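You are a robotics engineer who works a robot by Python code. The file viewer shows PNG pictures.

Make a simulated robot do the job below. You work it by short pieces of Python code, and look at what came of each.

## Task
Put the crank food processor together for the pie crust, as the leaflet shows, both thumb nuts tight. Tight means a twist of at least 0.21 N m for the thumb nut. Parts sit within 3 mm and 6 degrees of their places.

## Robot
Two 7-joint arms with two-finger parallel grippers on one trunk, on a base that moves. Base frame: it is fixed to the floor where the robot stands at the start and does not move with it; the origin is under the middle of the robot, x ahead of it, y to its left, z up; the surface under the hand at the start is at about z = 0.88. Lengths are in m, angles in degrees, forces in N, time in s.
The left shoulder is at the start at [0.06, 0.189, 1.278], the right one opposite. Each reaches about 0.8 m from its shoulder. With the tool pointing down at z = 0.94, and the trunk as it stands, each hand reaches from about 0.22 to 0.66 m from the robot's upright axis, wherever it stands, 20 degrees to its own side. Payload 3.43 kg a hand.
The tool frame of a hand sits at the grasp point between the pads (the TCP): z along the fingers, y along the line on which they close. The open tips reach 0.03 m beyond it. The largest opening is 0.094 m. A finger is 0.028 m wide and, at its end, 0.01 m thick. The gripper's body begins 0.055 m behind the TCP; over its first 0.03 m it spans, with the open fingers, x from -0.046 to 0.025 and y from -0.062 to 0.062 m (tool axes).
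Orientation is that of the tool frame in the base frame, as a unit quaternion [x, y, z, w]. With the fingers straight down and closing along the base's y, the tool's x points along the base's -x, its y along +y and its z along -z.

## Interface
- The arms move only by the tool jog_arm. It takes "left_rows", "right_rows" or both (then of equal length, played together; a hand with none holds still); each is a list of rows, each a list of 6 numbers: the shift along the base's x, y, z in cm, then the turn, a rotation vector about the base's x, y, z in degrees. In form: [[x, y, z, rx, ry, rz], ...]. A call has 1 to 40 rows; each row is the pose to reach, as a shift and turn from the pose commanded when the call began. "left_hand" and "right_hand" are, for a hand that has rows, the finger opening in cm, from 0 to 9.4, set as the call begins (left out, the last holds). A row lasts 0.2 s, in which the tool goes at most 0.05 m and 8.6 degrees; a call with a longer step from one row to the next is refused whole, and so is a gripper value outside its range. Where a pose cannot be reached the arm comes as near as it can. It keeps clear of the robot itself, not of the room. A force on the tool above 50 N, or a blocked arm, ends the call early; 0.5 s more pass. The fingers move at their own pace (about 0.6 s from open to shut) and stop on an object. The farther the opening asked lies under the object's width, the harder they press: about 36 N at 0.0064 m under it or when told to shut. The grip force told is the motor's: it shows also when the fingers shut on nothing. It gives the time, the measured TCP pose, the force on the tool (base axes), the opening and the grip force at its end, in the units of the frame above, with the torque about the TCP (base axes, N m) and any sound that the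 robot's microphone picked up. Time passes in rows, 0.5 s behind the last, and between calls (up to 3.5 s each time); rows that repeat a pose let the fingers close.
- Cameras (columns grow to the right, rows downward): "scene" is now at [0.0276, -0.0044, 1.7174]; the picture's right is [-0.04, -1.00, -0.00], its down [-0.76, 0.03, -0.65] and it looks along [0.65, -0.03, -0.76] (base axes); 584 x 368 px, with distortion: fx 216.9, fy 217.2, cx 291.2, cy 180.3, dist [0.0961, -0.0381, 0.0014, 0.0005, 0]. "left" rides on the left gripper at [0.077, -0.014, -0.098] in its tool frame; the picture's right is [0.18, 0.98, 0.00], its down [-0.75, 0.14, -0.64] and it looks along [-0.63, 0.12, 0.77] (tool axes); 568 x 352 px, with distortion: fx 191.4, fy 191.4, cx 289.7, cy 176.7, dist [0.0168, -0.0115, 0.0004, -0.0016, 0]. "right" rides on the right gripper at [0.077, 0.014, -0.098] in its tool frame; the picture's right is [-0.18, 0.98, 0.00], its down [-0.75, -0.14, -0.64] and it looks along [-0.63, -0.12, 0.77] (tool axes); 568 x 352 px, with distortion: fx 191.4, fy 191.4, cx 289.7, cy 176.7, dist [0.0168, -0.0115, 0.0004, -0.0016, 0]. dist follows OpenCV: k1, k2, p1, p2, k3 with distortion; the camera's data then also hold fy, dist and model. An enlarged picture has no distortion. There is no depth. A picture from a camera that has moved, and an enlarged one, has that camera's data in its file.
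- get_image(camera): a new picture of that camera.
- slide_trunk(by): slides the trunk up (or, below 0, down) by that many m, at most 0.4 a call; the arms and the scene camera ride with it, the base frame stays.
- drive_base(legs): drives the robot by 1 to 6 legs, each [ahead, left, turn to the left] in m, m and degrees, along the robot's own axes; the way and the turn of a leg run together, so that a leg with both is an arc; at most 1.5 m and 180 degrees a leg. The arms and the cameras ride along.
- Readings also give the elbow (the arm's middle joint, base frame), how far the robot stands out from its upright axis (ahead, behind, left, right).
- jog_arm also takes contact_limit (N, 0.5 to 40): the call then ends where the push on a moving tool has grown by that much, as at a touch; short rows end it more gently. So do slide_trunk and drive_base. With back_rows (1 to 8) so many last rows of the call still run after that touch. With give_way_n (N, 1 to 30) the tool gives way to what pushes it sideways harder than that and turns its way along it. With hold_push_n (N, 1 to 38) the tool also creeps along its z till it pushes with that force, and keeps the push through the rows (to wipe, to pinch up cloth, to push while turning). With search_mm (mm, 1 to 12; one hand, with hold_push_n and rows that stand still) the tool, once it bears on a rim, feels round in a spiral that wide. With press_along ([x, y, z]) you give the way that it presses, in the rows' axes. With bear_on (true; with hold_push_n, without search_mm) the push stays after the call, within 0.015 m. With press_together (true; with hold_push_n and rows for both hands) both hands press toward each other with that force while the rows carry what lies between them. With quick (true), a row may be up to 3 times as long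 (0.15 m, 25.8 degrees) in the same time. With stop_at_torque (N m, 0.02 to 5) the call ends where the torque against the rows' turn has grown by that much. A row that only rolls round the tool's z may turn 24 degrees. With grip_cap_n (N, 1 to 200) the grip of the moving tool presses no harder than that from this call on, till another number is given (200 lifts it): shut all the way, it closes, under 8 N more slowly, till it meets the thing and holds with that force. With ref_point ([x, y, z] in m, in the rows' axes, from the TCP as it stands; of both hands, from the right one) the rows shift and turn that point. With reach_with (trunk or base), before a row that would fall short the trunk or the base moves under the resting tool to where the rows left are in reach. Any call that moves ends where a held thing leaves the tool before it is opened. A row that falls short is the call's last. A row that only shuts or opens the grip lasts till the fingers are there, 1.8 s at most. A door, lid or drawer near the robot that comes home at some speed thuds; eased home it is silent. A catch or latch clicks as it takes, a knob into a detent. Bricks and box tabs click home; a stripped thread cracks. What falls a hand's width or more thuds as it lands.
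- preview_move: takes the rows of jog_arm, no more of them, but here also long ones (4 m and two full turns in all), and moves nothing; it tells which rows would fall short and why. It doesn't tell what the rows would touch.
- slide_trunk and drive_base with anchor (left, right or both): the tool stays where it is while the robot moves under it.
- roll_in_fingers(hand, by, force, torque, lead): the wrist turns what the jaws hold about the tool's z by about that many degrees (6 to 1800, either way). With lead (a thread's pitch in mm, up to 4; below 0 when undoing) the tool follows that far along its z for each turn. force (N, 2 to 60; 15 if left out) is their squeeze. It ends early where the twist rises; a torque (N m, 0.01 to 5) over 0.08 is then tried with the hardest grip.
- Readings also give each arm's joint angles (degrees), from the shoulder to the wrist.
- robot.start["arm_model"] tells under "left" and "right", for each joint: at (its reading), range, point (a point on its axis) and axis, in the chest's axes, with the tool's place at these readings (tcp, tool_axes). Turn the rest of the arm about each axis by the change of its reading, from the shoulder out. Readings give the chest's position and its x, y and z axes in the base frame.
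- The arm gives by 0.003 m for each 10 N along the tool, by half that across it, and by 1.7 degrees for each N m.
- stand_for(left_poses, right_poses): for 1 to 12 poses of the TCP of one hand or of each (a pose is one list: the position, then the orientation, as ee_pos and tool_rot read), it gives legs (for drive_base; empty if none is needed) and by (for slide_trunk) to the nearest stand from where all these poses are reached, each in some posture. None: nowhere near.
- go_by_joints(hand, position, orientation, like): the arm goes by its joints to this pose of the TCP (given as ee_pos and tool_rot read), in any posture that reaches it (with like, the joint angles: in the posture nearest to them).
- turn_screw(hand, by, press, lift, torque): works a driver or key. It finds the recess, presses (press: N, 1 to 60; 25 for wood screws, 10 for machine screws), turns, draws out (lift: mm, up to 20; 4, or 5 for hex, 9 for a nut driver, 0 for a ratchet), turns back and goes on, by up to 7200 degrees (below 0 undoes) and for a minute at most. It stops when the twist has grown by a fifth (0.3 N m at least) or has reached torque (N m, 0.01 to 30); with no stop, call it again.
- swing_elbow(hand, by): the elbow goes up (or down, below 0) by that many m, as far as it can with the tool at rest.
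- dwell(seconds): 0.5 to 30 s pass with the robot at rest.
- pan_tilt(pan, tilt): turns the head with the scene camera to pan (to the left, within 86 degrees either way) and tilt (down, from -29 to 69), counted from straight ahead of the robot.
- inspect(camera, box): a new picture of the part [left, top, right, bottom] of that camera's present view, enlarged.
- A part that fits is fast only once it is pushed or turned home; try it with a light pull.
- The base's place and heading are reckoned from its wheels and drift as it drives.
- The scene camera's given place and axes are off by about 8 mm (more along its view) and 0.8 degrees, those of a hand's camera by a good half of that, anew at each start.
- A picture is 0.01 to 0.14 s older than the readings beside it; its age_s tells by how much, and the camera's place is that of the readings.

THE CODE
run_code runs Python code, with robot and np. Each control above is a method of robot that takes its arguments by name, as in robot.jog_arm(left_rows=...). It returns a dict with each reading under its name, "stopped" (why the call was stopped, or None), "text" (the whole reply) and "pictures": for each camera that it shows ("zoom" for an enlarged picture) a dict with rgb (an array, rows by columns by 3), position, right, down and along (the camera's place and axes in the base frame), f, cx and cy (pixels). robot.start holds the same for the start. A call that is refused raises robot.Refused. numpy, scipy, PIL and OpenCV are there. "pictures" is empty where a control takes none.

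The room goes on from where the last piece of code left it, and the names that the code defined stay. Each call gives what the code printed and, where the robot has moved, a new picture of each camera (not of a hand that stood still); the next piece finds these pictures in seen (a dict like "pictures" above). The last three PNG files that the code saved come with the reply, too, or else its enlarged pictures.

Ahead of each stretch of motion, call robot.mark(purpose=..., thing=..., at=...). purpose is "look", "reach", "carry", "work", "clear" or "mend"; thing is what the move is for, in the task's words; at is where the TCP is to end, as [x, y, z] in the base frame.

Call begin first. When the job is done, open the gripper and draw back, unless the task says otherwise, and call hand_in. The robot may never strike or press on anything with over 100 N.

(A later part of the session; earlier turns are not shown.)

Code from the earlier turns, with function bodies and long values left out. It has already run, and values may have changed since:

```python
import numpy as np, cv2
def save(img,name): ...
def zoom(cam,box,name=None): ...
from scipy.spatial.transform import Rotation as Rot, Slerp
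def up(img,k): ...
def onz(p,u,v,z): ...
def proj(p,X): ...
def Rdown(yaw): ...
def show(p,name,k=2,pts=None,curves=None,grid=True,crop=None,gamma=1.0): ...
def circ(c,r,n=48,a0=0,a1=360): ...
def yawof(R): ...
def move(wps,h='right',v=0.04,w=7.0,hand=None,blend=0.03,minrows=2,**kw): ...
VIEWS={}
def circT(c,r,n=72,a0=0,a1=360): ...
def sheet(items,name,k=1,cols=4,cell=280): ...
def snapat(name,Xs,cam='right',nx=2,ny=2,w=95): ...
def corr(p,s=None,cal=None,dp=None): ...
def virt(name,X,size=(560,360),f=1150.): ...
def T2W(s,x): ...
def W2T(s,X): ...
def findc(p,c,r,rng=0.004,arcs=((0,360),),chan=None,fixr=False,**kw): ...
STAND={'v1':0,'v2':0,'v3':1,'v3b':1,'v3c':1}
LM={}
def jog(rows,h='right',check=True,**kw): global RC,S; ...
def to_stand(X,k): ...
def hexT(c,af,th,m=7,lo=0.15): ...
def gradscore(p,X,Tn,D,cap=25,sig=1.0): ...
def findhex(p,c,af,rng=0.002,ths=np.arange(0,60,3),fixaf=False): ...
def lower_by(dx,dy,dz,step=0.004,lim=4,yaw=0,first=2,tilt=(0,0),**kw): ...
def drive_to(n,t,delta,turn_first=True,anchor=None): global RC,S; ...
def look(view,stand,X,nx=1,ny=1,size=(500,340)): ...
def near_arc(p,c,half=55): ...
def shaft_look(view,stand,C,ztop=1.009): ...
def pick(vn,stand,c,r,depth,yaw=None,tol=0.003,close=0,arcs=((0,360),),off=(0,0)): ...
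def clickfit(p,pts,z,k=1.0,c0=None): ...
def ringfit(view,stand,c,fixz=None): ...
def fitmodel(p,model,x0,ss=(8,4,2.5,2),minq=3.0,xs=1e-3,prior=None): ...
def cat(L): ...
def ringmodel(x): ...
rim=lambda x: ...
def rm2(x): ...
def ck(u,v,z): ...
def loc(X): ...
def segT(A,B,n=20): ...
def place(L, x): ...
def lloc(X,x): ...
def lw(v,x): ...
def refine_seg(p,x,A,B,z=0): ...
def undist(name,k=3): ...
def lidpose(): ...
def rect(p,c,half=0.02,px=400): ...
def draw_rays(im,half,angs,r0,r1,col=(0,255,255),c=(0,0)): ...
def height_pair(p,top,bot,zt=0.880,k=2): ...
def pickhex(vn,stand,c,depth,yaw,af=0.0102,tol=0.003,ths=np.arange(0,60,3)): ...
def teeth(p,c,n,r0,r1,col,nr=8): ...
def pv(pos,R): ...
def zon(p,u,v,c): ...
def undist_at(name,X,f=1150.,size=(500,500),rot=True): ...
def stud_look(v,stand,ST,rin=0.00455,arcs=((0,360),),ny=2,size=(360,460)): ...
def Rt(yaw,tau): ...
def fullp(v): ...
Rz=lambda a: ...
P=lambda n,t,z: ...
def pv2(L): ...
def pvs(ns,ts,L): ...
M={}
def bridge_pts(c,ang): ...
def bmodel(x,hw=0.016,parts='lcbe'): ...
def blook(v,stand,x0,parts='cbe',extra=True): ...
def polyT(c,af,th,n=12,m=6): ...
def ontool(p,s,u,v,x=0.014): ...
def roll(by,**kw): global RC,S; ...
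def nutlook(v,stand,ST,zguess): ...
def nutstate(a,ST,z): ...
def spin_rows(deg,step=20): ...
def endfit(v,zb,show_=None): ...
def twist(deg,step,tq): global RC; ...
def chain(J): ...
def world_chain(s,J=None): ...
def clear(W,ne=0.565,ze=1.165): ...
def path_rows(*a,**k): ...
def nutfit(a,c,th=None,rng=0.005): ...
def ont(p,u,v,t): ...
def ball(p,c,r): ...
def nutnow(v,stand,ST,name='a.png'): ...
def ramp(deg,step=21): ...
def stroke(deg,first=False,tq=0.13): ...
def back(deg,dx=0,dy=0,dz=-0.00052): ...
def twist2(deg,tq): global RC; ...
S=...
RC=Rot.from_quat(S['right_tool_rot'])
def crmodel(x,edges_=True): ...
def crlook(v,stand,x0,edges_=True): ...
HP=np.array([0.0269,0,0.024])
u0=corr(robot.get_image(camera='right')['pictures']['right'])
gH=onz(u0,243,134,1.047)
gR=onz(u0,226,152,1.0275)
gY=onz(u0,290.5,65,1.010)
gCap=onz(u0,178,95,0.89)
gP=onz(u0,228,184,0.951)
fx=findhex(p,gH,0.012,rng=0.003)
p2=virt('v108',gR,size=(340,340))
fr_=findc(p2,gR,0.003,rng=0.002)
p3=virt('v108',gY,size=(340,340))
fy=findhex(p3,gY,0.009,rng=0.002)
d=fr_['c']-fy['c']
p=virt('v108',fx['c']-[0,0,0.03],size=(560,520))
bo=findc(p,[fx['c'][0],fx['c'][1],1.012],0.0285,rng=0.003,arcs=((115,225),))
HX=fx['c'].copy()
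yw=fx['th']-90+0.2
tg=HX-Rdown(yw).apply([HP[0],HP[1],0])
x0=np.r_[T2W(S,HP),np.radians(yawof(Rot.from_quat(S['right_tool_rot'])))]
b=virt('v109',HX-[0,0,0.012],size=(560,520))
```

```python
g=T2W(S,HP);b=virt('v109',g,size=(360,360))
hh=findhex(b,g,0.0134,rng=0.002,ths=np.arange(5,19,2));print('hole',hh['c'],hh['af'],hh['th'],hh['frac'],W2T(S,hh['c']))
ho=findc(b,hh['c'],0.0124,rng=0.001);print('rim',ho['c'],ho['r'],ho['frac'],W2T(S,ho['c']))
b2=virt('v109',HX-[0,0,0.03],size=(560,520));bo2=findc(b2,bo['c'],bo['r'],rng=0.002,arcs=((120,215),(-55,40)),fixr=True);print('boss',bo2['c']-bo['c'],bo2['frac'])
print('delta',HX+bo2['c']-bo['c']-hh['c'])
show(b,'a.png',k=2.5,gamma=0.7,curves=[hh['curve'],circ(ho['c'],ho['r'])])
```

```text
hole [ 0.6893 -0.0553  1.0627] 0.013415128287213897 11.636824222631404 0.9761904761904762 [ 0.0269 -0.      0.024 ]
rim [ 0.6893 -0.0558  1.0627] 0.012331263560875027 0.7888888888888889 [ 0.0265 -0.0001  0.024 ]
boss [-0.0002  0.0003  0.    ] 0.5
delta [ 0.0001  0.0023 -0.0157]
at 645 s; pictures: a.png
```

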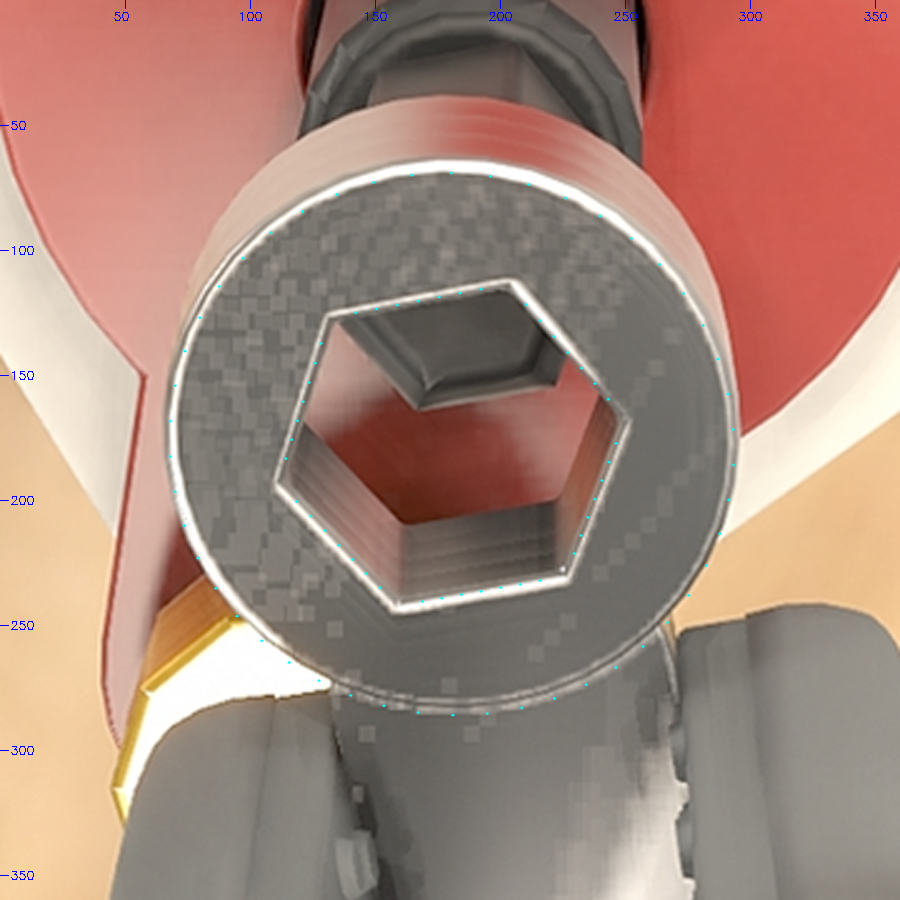

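```python
lower_by(0.0001,0.0021,0.026,step=0.003,lim=5,first=1)
g=T2W(S,HP);print('hub top',g)
a=look('v110',8,g,ny=2,size=(400,460));show(a,'a.png',k=2,gamma=0.7)
```

```text
t 647.6 stop: stopped in row 9 (right hand): the force on the tool changed by as much as was asked; the commanded pose now lies on the row's line, as far along as the tool got | pos [0.6931, -0.0786, 1.0621] yaw -78.55 z [0.001  0.0044] F [0.3, -1.9, 0.6] T [-0.02, 0.04, 0.02] w 0.0148 g 35.8 J [49.7, 52.6, 25.3, 64.1, 0.4, 38.0, 80.6] chest z 1.3645
   >> stopped in row 9 (right hand): the force on the tool changed by as much as was asked; the commanded pose now lies on the row's line, as far along as the tool got
sank 0.0245
hub top [ 0.6878 -0.0521  1.0382]
at 648 s; pictures: scene, right, a.png
```

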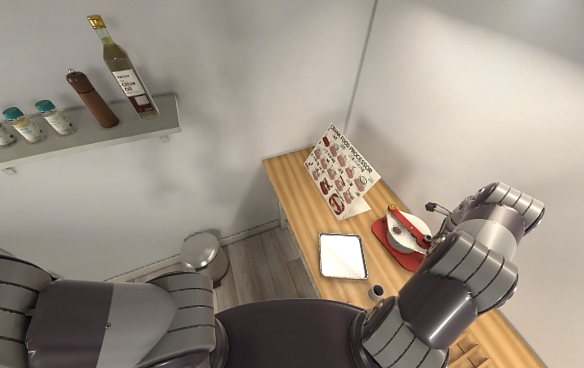

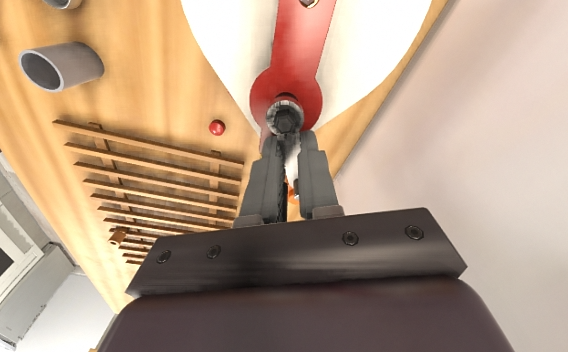

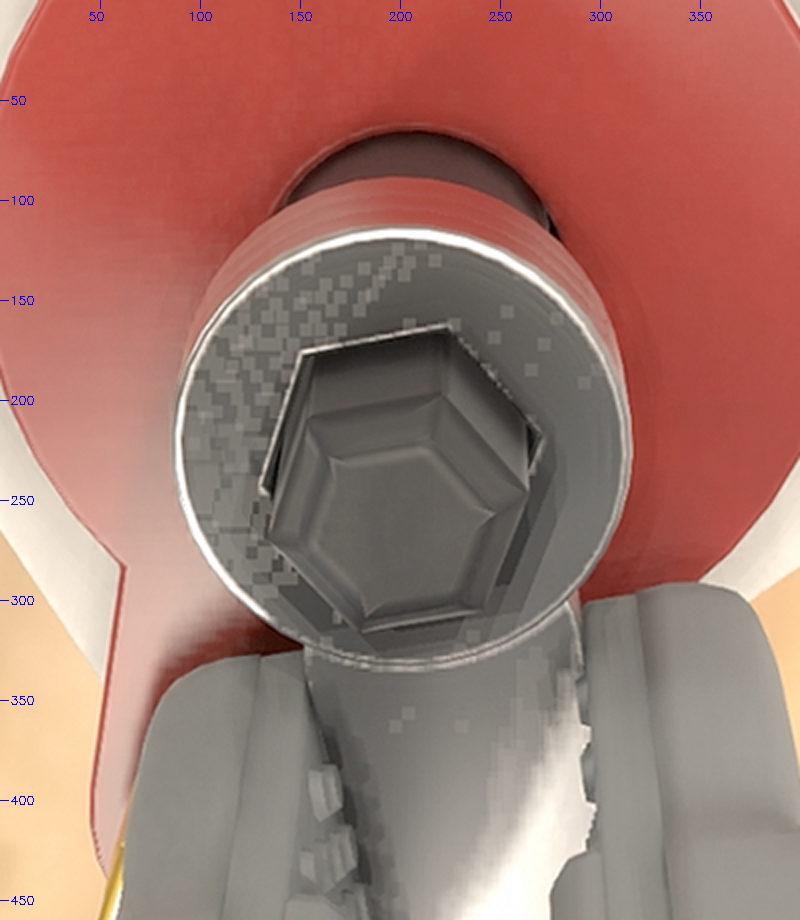

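```python
def crank_turn(deg,step=6.5):
    global RC
    n=max(2,int(np.ceil(abs(deg)/step))+1);s=np.cumsum(np.r_[0.5,np.ones(n-2),0.5]);s=s/s[-1]
    ref=Rot.from_quat(S['right_tool_rot']).apply([0.0267,0,0])
    jog([[0,0,0,0,0,float(deg*k)] for k in s],check=False,ref_point=[float(ref[0]),float(ref[1]),0.],stop_at_torque=0.4)
def train(v,stand=8):
    g=T2W(S,HP);snapat(v,[g,[0.7018,0.0085,1.01]],nx=1,ny=1);STAND[v]=stand
    p=virt(v,g,size=(360,360));f=findhex(p,[g[0],g[1],g[2]+0.009],0.0121,rng=0.0015)
    yw=yawof(Rot.from_quat(S['right_tool_rot']))
    p3=virt(v,[0.7018,0.0085,1.01],size=(300,300));f3=findhex(p3,[0.7018,0.0085,1.01],0.0092,rng=0.003)
    print('crank',round(yw,1),'its hex',round((yw+30)%60,1),'gear hex',round(f['th'],1),round(f['frac'],2),'shaft',round(f3['th'],1),round(f3['frac'],2))
    sheet([(p,[f['curve']],'gear',f['c']),(p3,[f3['curve']],'shaft',f3['c'])],'a.png',cols=2,cell=360)
pc=T2W(S,HP);robot.mark(purpose='mend',thing='crank',at=[pc[0]+0.020,pc[1]-0.0176,1.062])
crank_turn(37.4)
train('v111')
```

```text
t 649.5 stop: None | pos [0.7092, -0.0708, 1.0623] yaw -40.86 z [0.0051 0.0024] F [1.7, -2.2, 0.4] T [-0.03, -0.09, -0.07] w 0.0148 g 36.1 J [48.7, 55.6, 23.2, 60.3, 0.2, 40.6, 43.9] chest z 1.3646
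crank -40.9 its hex 49.1 gear hex 40.9 0.76 shaft 4.3 1.0
at 649 s; pictures: scene, right, a.png
```

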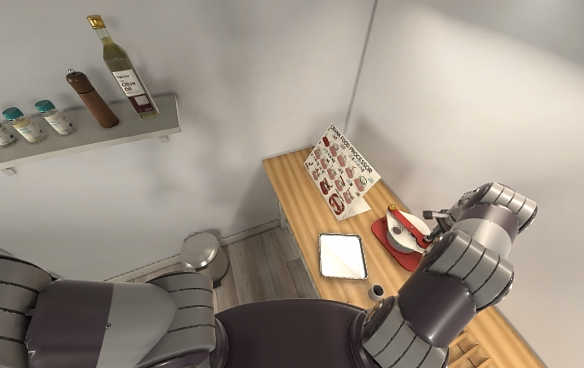

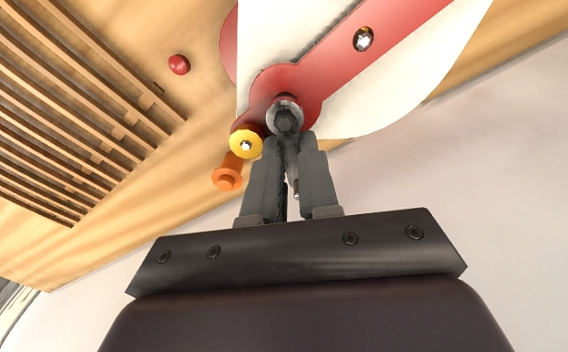

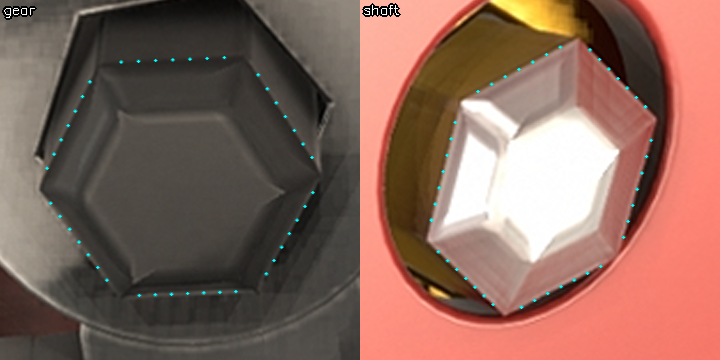

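```python
snapat('v111',[[0.696,0.0,1.003],[0.69,-0.02,1.003]],nx=1,ny=1)
show(virt('v111',[0.697,0.0,1.005],size=(460,400)),'a.png',k=2.4,gamma=0.7)
sc=robot.get_image(camera='scene')['pictures']['scene']
z=zoom('scene',[362,203,458,275]);show(z,'b.png',k=2)
ims=[]
for v in ('v22','v23','v45','v75','v102','v105'):
    if v in VIEWS: print(v,STAND.get(v),VIEWS[v]['S']['right_ee_pos']);ims.append(VIEWS[v]['full']['rgb'])
save(np.vstack([np.hstack(ims[i:i+2]) for i in range(0,6,2)]),'c.png')
```

```text
v22 3 [0.6986, -0.0175, 0.9589]
v23 4 [0.558, -0.4035, 1.0903]
v45 4 [0.6388, -0.0308, 1.0811]
v75 6 [0.6771, 0.0108, 1.112]
v102 7 [0.7184, 0.0994, 1.0472]
v105 7 [0.8237, 0.1603, 0.9517]
at 649 s; pictures: a.png, b.png, c.png
```

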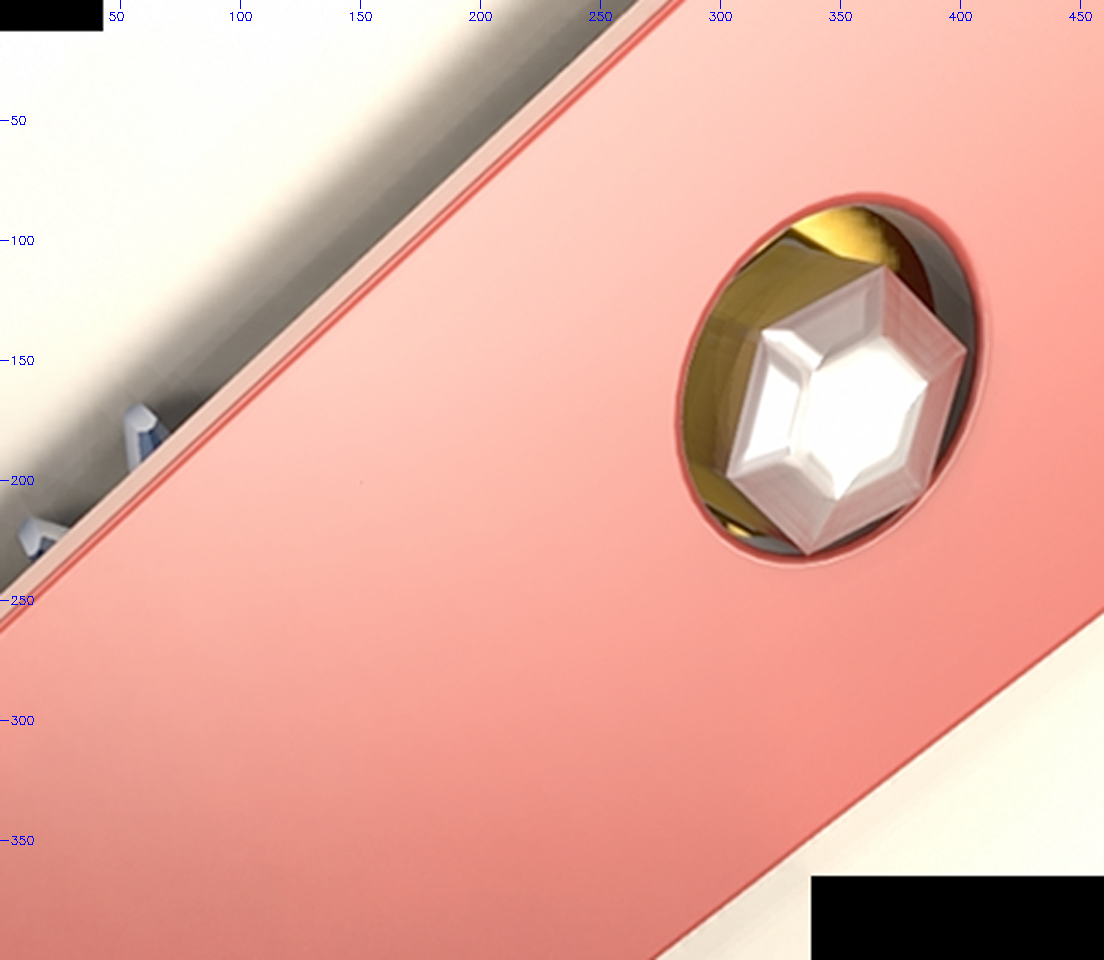

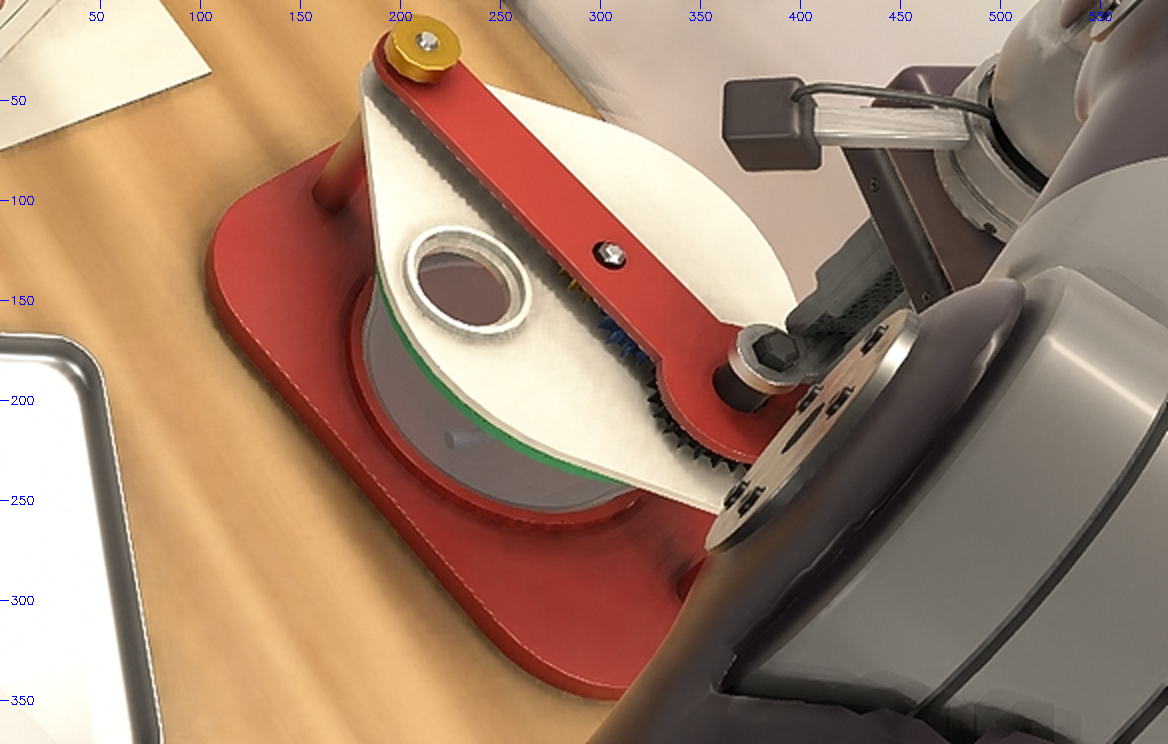

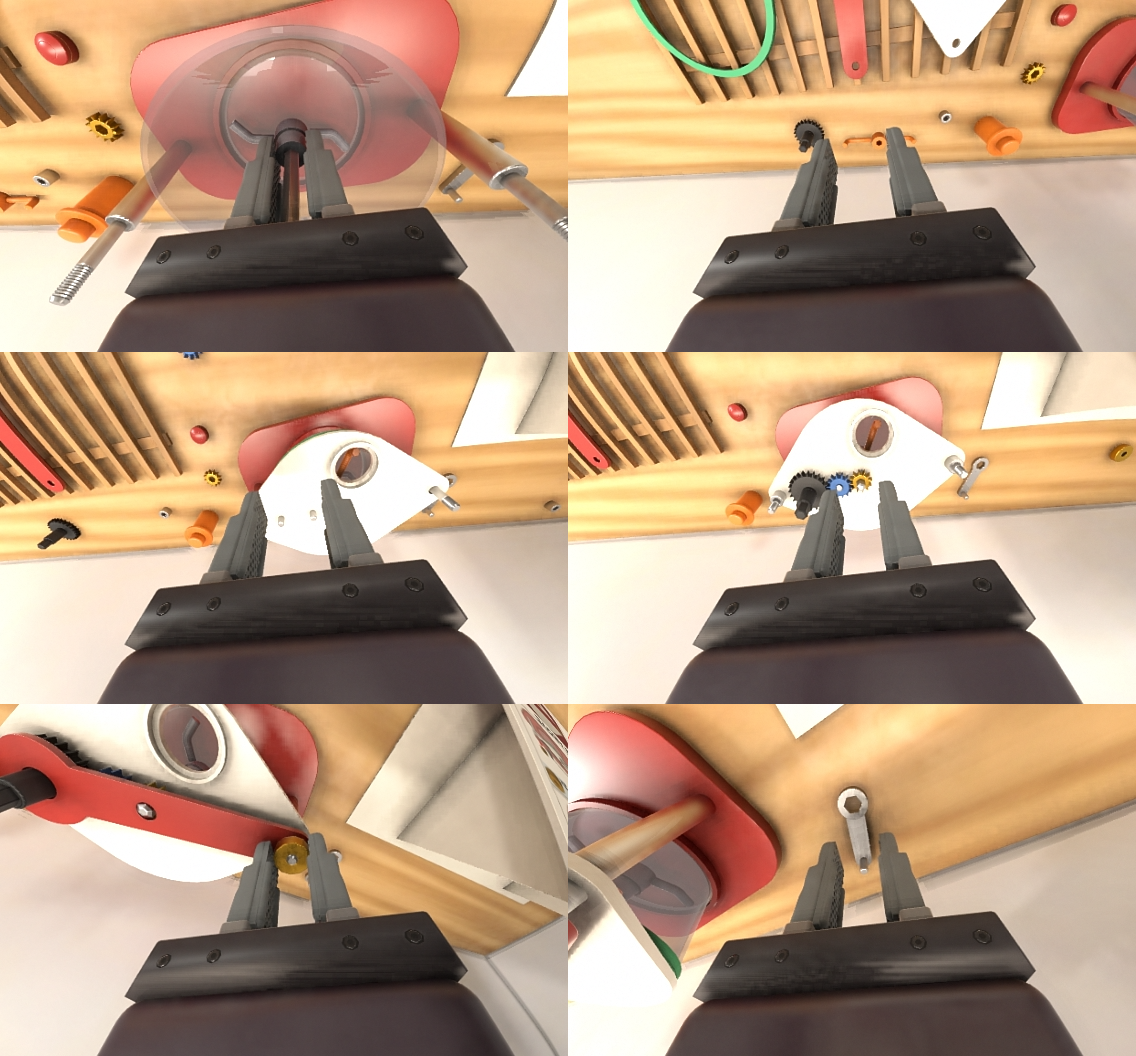

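```python
p18,p19,p22=fullp('v18'),fullp('v19'),fullp('v22')
show(undist_at('v19',to_stand(LM['hook'],3)-[0,0,0.015],f=1400,size=(1000,500)),'a.png',k=1)
q=undist('v22',4);show(q,'b.png',k=1.5,crop=(800,380,1550,760),gamma=0.8)
q=undist('v102',5);show(q,'c.png',k=2,crop=(700,0,1200,420),gamma=0.7)
print(LM['hook'],to_stand(LM['hook'],3))
```

```text
[0.8954 0.2712 0.9122] [0.8928 0.2638 0.9122]
at 649 s; pictures: a.png, b.png, c.png
```

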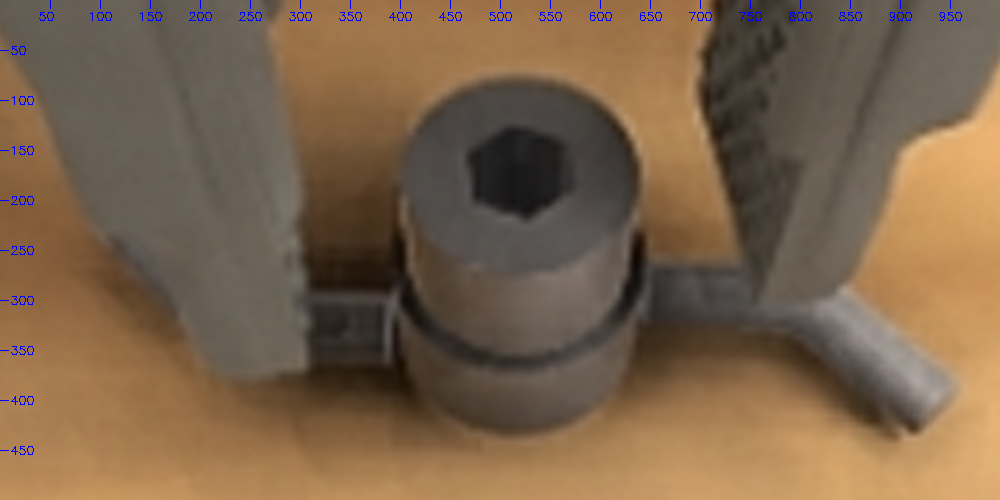

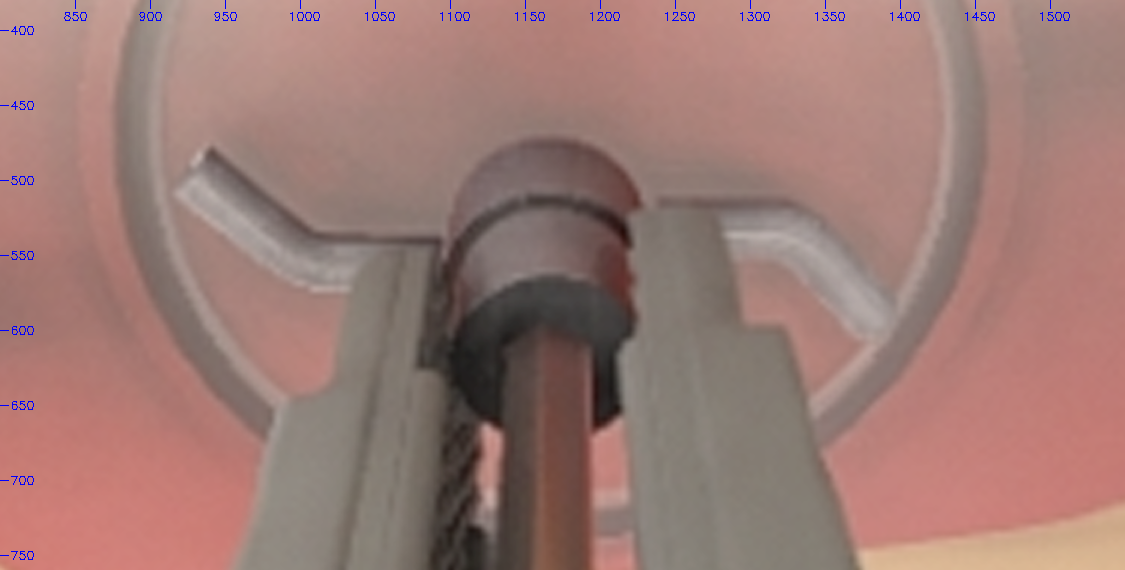

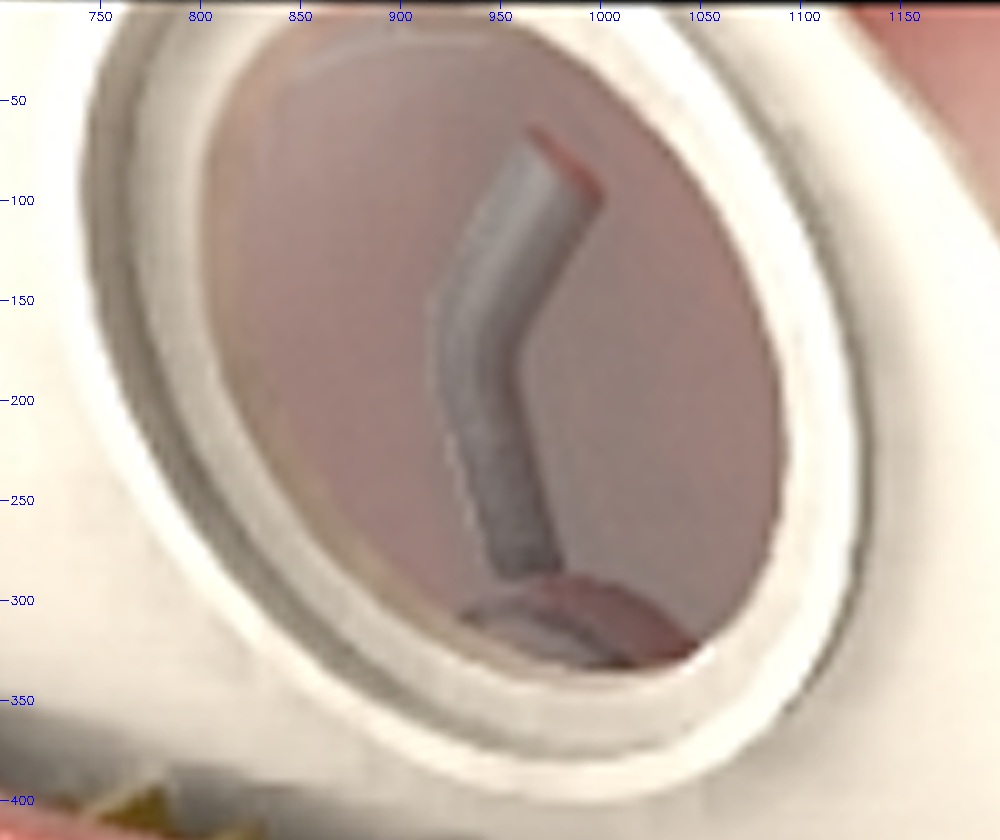

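```python
q22=undist('v22',4);q102=undist('v102',5)
angd=lambda v:np.degrees(np.arctan2(v[1],v[0]))
for z in (0.908,0.911,0.914):
    A=onz(q22,929,493,z);Bt=onz(q22,1388,596,z);a1=onz(q22,1008,554,z);b1=onz(q22,1325,533,z)
    print(z,'centre',(A+Bt)/2,'tip r',np.linalg.norm(A-Bt)/2,'tip dir',angd(A-Bt),'arm dir',angd(a1-b1))
C7=np.array([0.6972,-0.0040,0])
for z in (0.908,0.911,0.914):
    T_=onz(q102,982,82,z)-C7;k1=onz(q102,938,175,z);k2=onz(q102,963,283,z);print(z,'v102 tip r',np.hypot(*T_[:2]),angd(T_),'arm',angd(k1-k2))
def scene_hook(z_,uv,uvs=(305,127),uvn=(213,20.5)):
    # shift so that the shaft's tip and left stud come out where the hand camera has them
    dS=onz(z_,*uvs,1.012)-np.array([0.7018,0.0085,1.012]);T_=onz(z_,*uv,0.911)-dS-np.array([0.7018,0.0085,0.911]);print('scene off',dS,'tip r',np.hypot(*T_[:2]),'dir',angd(T_)%360)
zs=zoom('scene',[362,203,458,275]);scene_hook(zs,(225,219))
p=virt('v111',[0.697,0.0,1.005],size=(460,400))
for z in (1.002,1.003):
    V1=onz(p,329,95,z);V2=onz(p,362,109,z);V0=onz(p,306,114,z);print('yellow hole corner',angd(V1-np.array([0.7018,0.0085,z])),np.linalg.norm((V1-[0.7018,0.0085,z])[:2]),'edges',angd(V2-V1)%60,angd(V0-V1)%60)
```

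```text
0.908 centre [ 0.6989 -0.0173  0.908 ] tip r 0.050386714248803914 tip dir -126.8674900242576 arm dir -108.72712546662443
0.911 centre [ 0.6974 -0.0167  0.911 ] tip r 0.049360201249159054 tip dir -126.86749002425755 arm dir -108.72712546662439
0.914 centre [ 0.6959 -0.0161  0.914 ] tip r 0.04833368824951423 tip dir -126.86749002425758 arm dir -108.72712546662444
0.908 v102 tip r 0.04994894960893165 171.99815151957077 arm -178.13888695930922
0.911 v102 tip r 0.05020627525646216 170.74176608104545 arm -178.13888695930916
0.914 v102 tip r 0.050487489271207005 169.49878436170135 arm -178.13888695930913
scene off [-0.0181 -0.0025  0.    ] tip r 0.04517901387861532 dir 180.0770580868166
yellow hole corner 121.75713207191379 0.00550026084545714 edges 21.1572425894852 16.23170090947889
yellow hole corner 124.81854902364212 0.005511524600604622 edges 21.157242589484827 16.23170090947768
at 649 s; pictures: 1596_zoom.png
```

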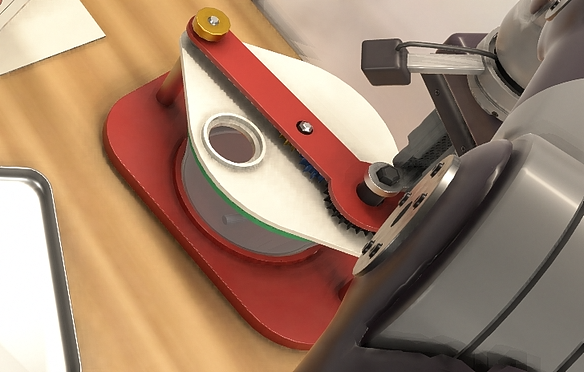

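```python
its=[]
for v,X in (('v18',to_stand(LM['hook'],3)),('v19',to_stand(LM['hook'],3)),('v29',to_stand(LM['wiper'],4)),('v30a',to_stand(LM['wiper'],4)),('v24',to_stand(LM['cream'],4)),('v25',to_stand(LM['cream'],4))):
    try:
        p=virt(v,X,size=(300,300));f=findhex(p,X,0.0102,rng=0.005);print(v,f['c'],round(f['af'],5),round(f['th'],1),round(f['frac'],2));its.append((p,[f['curve']],v,f['c']))
    except Exception as e: print(v,e)
sheet(its,'a.png',cols=6,cell=190)
```

```text
v18 [0.8931 0.2637 0.9122] 0.01007 47.5 0.98
v19 [0.893  0.2618 0.9122] 0.01015 47.7 0.71
v29 [ 0.6525 -0.4052  0.8972] 0.00997 40.4 1.0
v30a [ 0.6526 -0.4056  0.8972] 0.01003 40.2 1.0
v24 [ 0.2891 -0.1976  0.8924] 0.0105 25.8 0.36
v25 [ 0.2896 -0.198   0.8924] 0.0105 9.4 0.31
at 649 s; pictures: a.png
```

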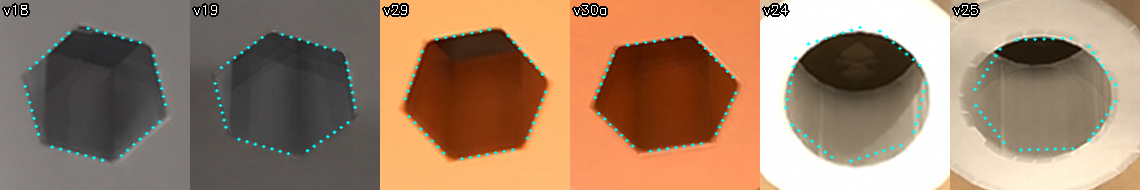

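```python
crank_turn(28,step=5)
train('v112')
```

```text
t 651.4 stop: None | pos [0.7161, -0.0594, 1.0622] yaw -12.86 z [0. 0.] F [2.5, -2.4, 1.4] T [-0.03, -0.02, -0.01] w 0.0148 g 35.9 J [47.4, 57.5, 21.9, 58.2, 0.0, 42.4, 17.6] chest z 1.3646
crank -12.9 its hex 17.1 gear hex 8.6 0.79 shaft 1.2 0.98
at 651 s; pictures: scene, right, a.png
```

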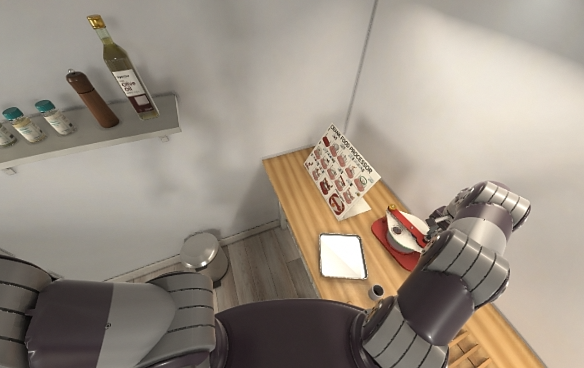

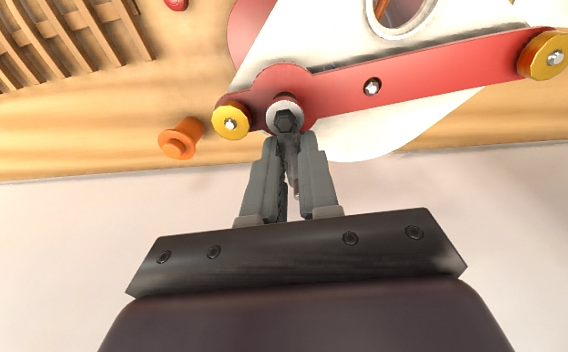

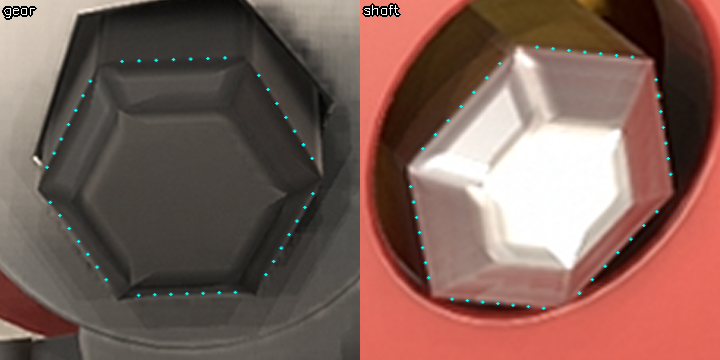

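```python
u0=fullp('v112');snapat('v112',[onz(u0,398,14,0.96),[0.688,-0.005,1.002],[0.682,-0.02,1.002]],nx=1,ny=1)
pa=virt('v112',onz(u0,398,14,0.96),size=(460,300));pb=virt('v75',M['collar'],size=(340,340))
show(pa,'a.png',k=2,gamma=0.7);show(pb,'b.png',k=2.5,gamma=0.7)
show(virt('v112',[0.69,-0.005,1.005],size=(600,300)),'c.png',k=1.9,gamma=0.6)
```

```text
at 651 s; pictures: a.png, b.png, c.png
```

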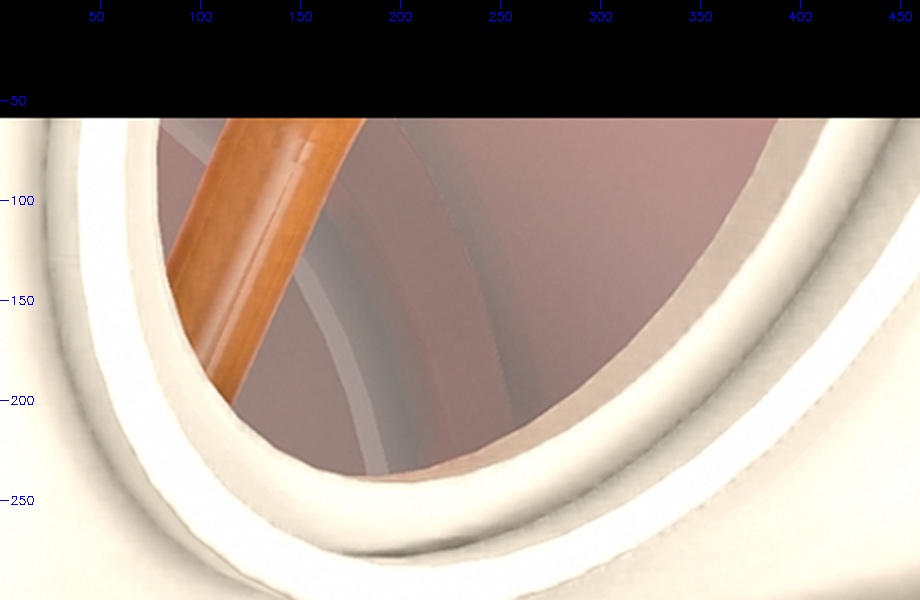

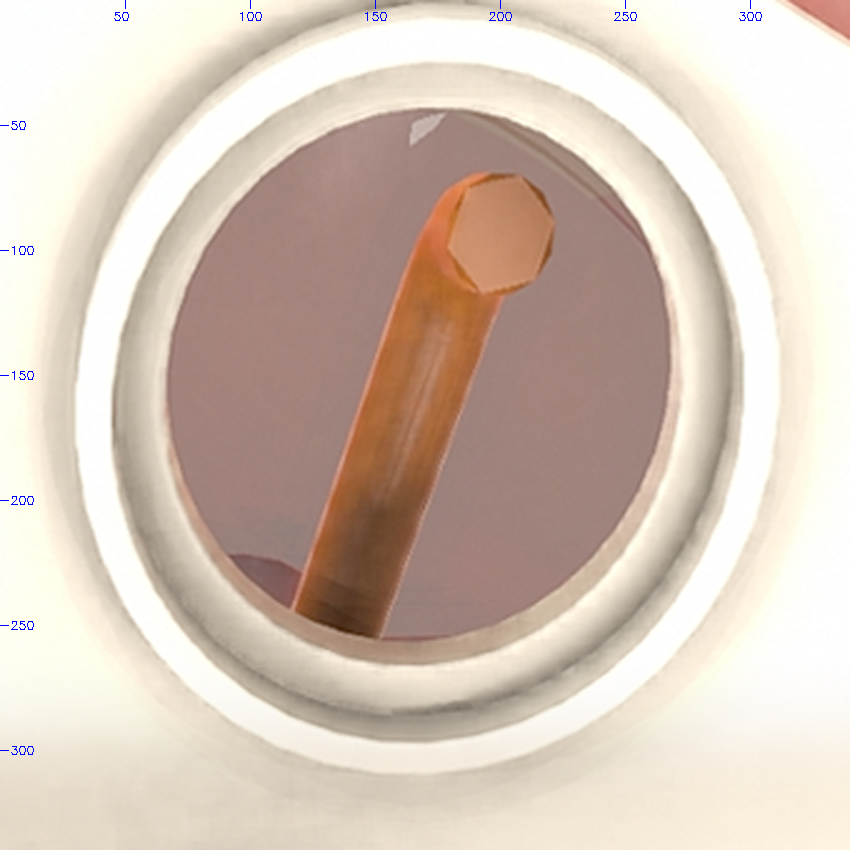

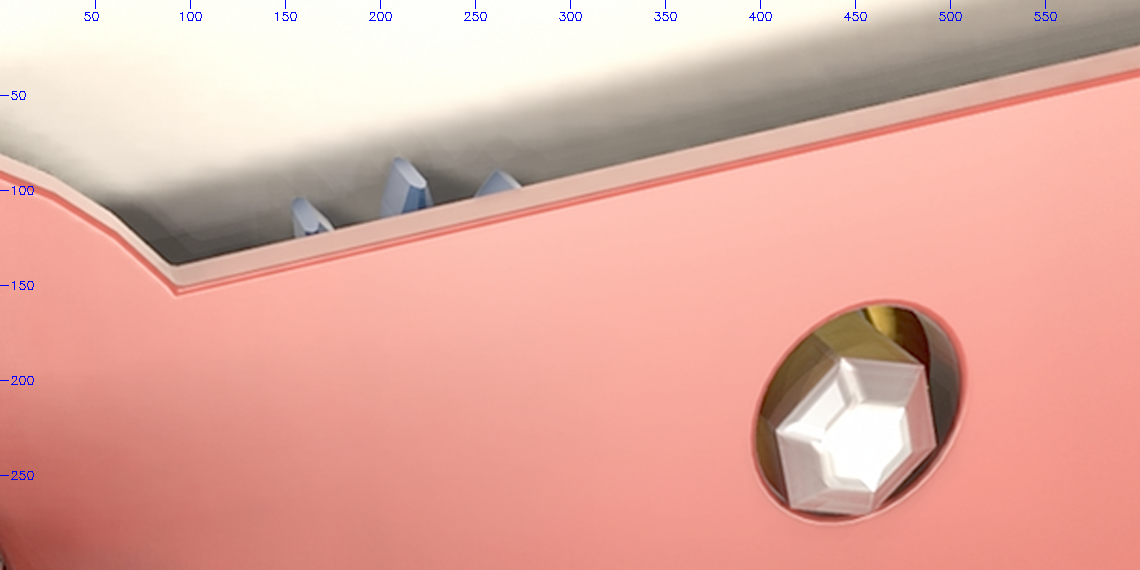

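```python
def lined(p,E,z=0.958):
    return [round(angd(onz(p,*a,z)-onz(p,*b,z))%360,1) for a,b in E]
print('now',lined(pa,[((114,60),(83,137)),((183,60),(116,203))]),'before',lined(pb,[((168,95),(117,243)),((201,118),(152,254))]))
crank_turn(-49,step=6)
train('v113')
```

```text
now [np.float64(142.4), np.float64(139.7)] before [np.float64(137.0), np.float64(137.3)]
t 653.6 stop: None | pos [0.7013, -0.0783, 1.0624] yaw -61.85 z [0.0058 0.0058] F [1.7, -1.1, 3.3] T [-0.01, -0.04, 0.04] w 0.0148 g 36.3 J [49.5, 54.0, 24.4, 62.3, 0.5, 39.0, 64.0] chest z 1.3646
crank -61.8 its hex 28.2 gear hex 36.1 0.9 shaft 53.2 0.52
at 654 s; pictures: scene, right, a.png
```

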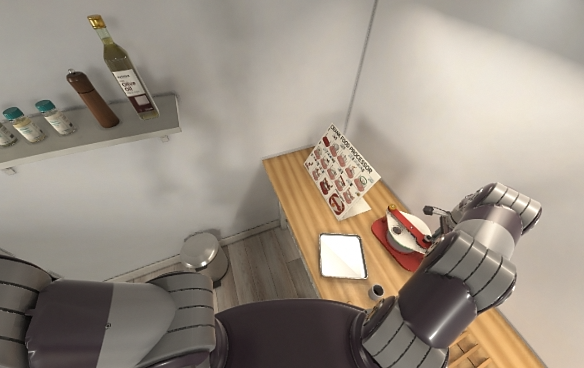

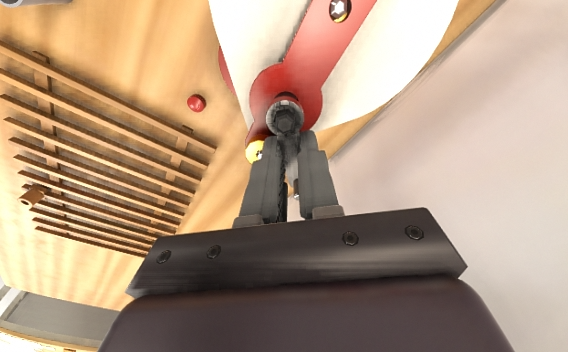

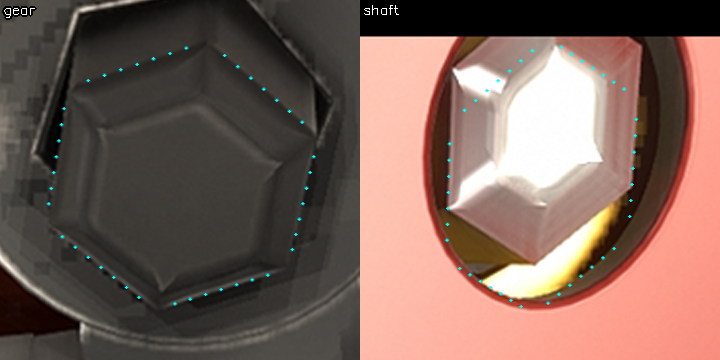

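```python
p3=virt('v113',[0.7018,0.0085,1.01],size=(300,300))
best=[]
ds=np.linspace(-0.003,0.003,31);D=np.array([[a,b,0] for a in ds for b in ds])
for th in np.arange(40,62,1.):
    X,Tn=hexT([0.7018,0.0085,1.01],0.0092,th);k=proj(p3,X)[:,1]>135
    s=gradscore(p3,X[k],Tn[k],D);best.append((s.max(),th,D[s.argmax()]))
b=max(best,key=lambda x:x[0]);print(b)
show(p3,'a.png',k=4,gamma=0.8,curves=[hexT(np.array([0.7018,0.0085,1.01])+b[2],0.0092,b[1])[0]],crop=(60,60,260,260))
```

```text
(np.float64(5.0), np.float64(53.0), array([0.0006, 0.    , 0.    ]))
at 654 s; pictures: a.png
```

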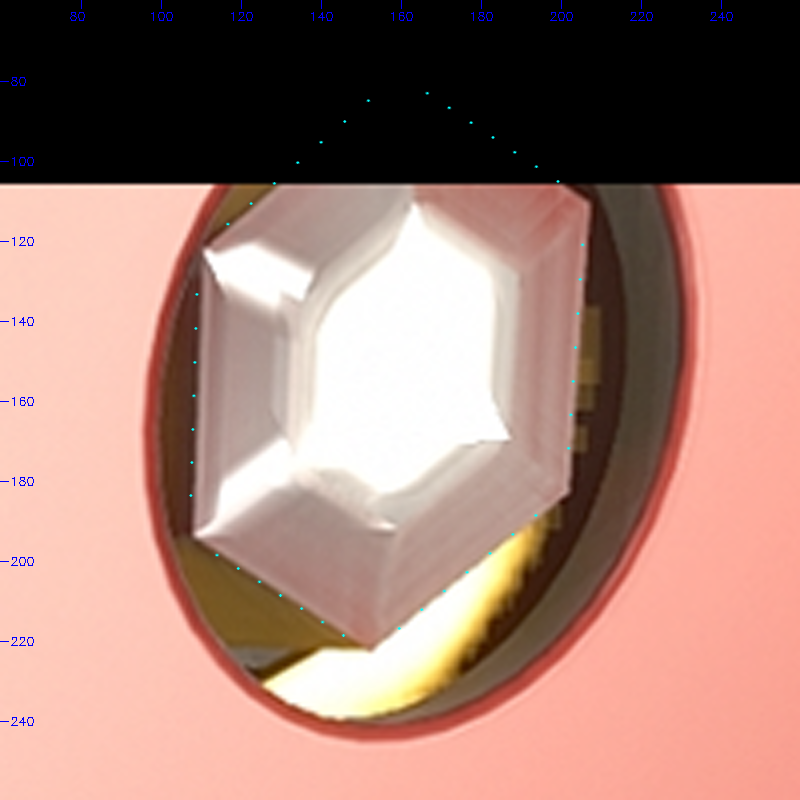

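```python
def seg(a,b,step=6):
    n=max(2,int(np.ceil(abs(b-a)/step))+1);s=np.cumsum(np.r_[0.5,np.ones(n-2),0.5]);return list(a+(b-a)*s/s[-1])
A=seg(0,38.8)+[38.8]*2+seg(38.8,13.0)+[13.0]*2+seg(13.0,21.0)
ref=Rot.from_quat(S['right_tool_rot']).apply([0.0267,0,0])
jog([[0,0,0,0,0,float(x)] for x in A],check=False,ref_point=[float(ref[0]),float(ref[1]),0.],stop_at_torque=0.4)
train('v114')
p=virt('v114',[0.7018,0.0085,1.008],size=(200,200));show(p,'b.png',k=5,gamma=0.7)
```

```text
t 658.1 stop: None | pos [0.7089, -0.0709, 1.0627] yaw -41.11 z [0.0052 0.0023] F [1.4, -0.2, 0.8] T [0.01, -0.04, -0.01] w 0.0148 g 36.3 J [48.8, 55.5, 23.3, 60.5, 0.2, 40.4, 44.1] chest z 1.3646
crank -41.1 its hex 48.9 gear hex 48.6 0.76 shaft 51.8 1.0
at 658 s; pictures: scene, right, a.png, b.png
```

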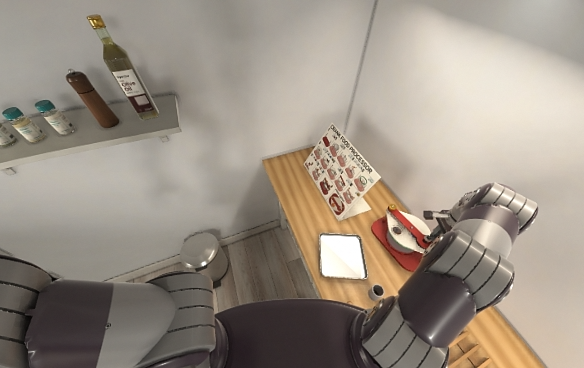

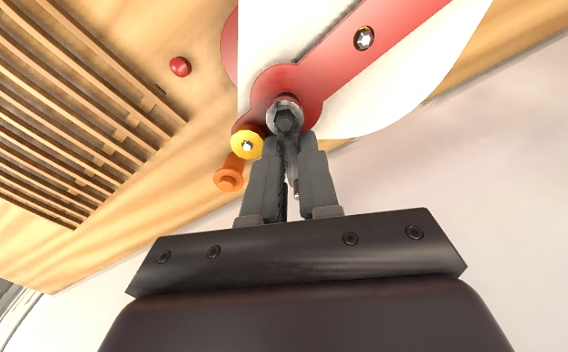

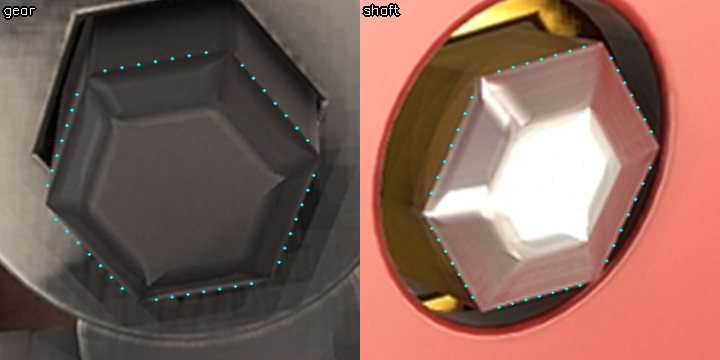

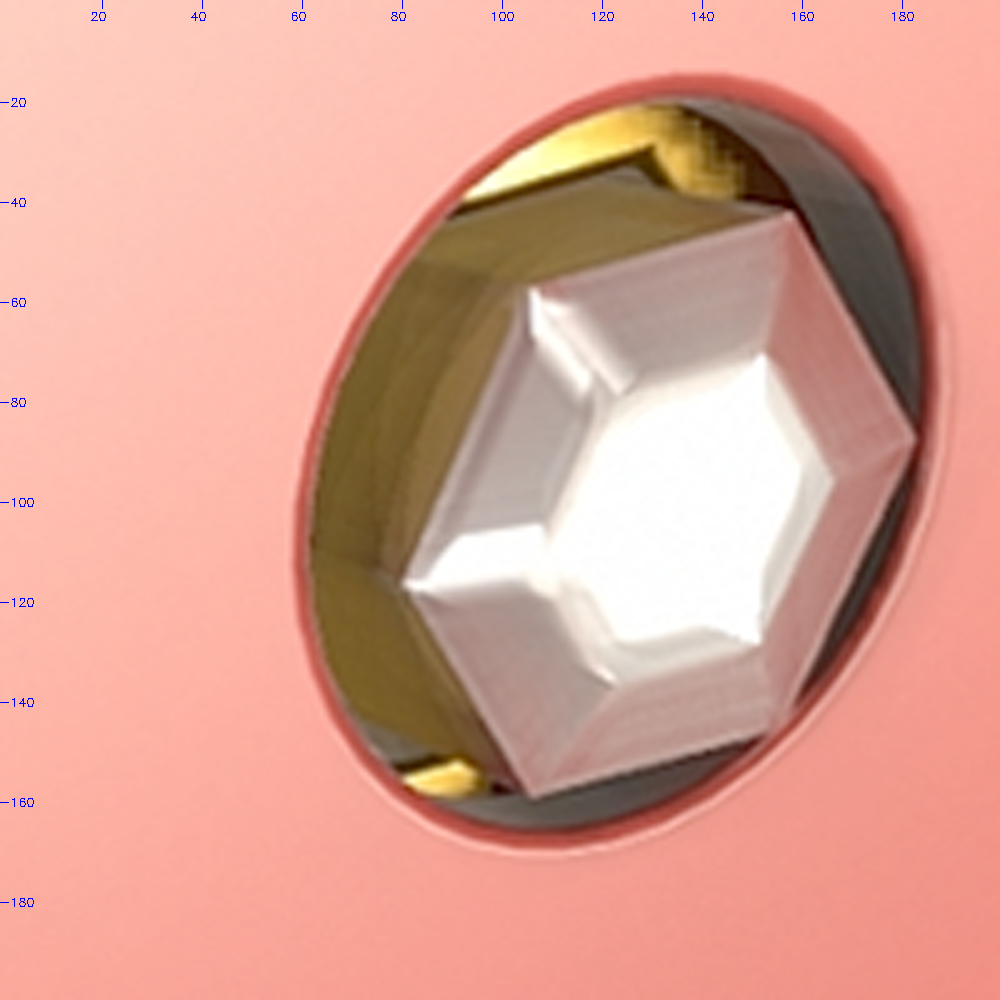

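```python
p0=np.array(S['right_ee_pos'])
robot.mark(purpose='clear',thing='crank',at=[p0[0],p0[1],1.1])
jog([[0]*6]+path_rows('right',[(p0+[0,0,0.036],None)],v=0.03),right_hand=3.0)
a=look('v115',8,[0.705,-0.067,1.04],ny=3,size=(420,620))
xk,frk=fitmodel(a,lambda x:place([circT([0,0,0],0.0125,50,45,315)]+[segT(np.array([0.012,s*0.008,0]),np.array([0.047,s*0.008,0]),20) for s in (-1,1)],x),[0.6893,-0.0533,1.039,np.radians(-41.1)],ss=(12,6,4,2.5),prior=lambda x:[(x[2]-1.039)*2000]);print(xk[:3],np.degrees(xk[3]),frk)
show(a,'a.png',k=1.7,gamma=0.8)
CP=np.array([0.5812,-0.1327,0.89])
robot.mark(purpose='reach',thing='cap',at=[CP[0],CP[1],0.913])
move([([0.62,-0.115,1.095],Rdown(-15)),([CP[0],CP[1],1.03],Rdown(0)),([CP[0],CP[1],0.955],None)],v=0.034,blend=0.02,hand=3.8)
a=look('v116',8,CP);show(a,'b.png',k=3,crop=(130,40,380,290))
```

```text
t 659.3 stop: None | pos [0.7086, -0.0696, 1.099] yaw -41.11 z [0.0052 0.0023] F [0.4, 0.0, 0.0] T [0.01, -0.04, 0.0] w 0.0298 g 0.0 J [48.7, 50.6, 22.9, 63.1, 0.2, 42.9, 44.2] chest z 1.3645
[ 0.6894 -0.0533  1.0391] -40.96537151212659 0.6777777777777778
t 662.0 stop: None | pos [0.5801, -0.1329, 0.9553] yaw -0.11 z [-0.002 -0.004] F [-0.6, -0.3, 0.2] T [0.0, 0.02, 0.03] w 0.0378 g 0.1 J [57.0, 52.2, 40.9, 75.3, -1.2, 11.7, -3.7] chest z 1.3646
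at 662 s; pictures: scene, right, a.png, b.png
```

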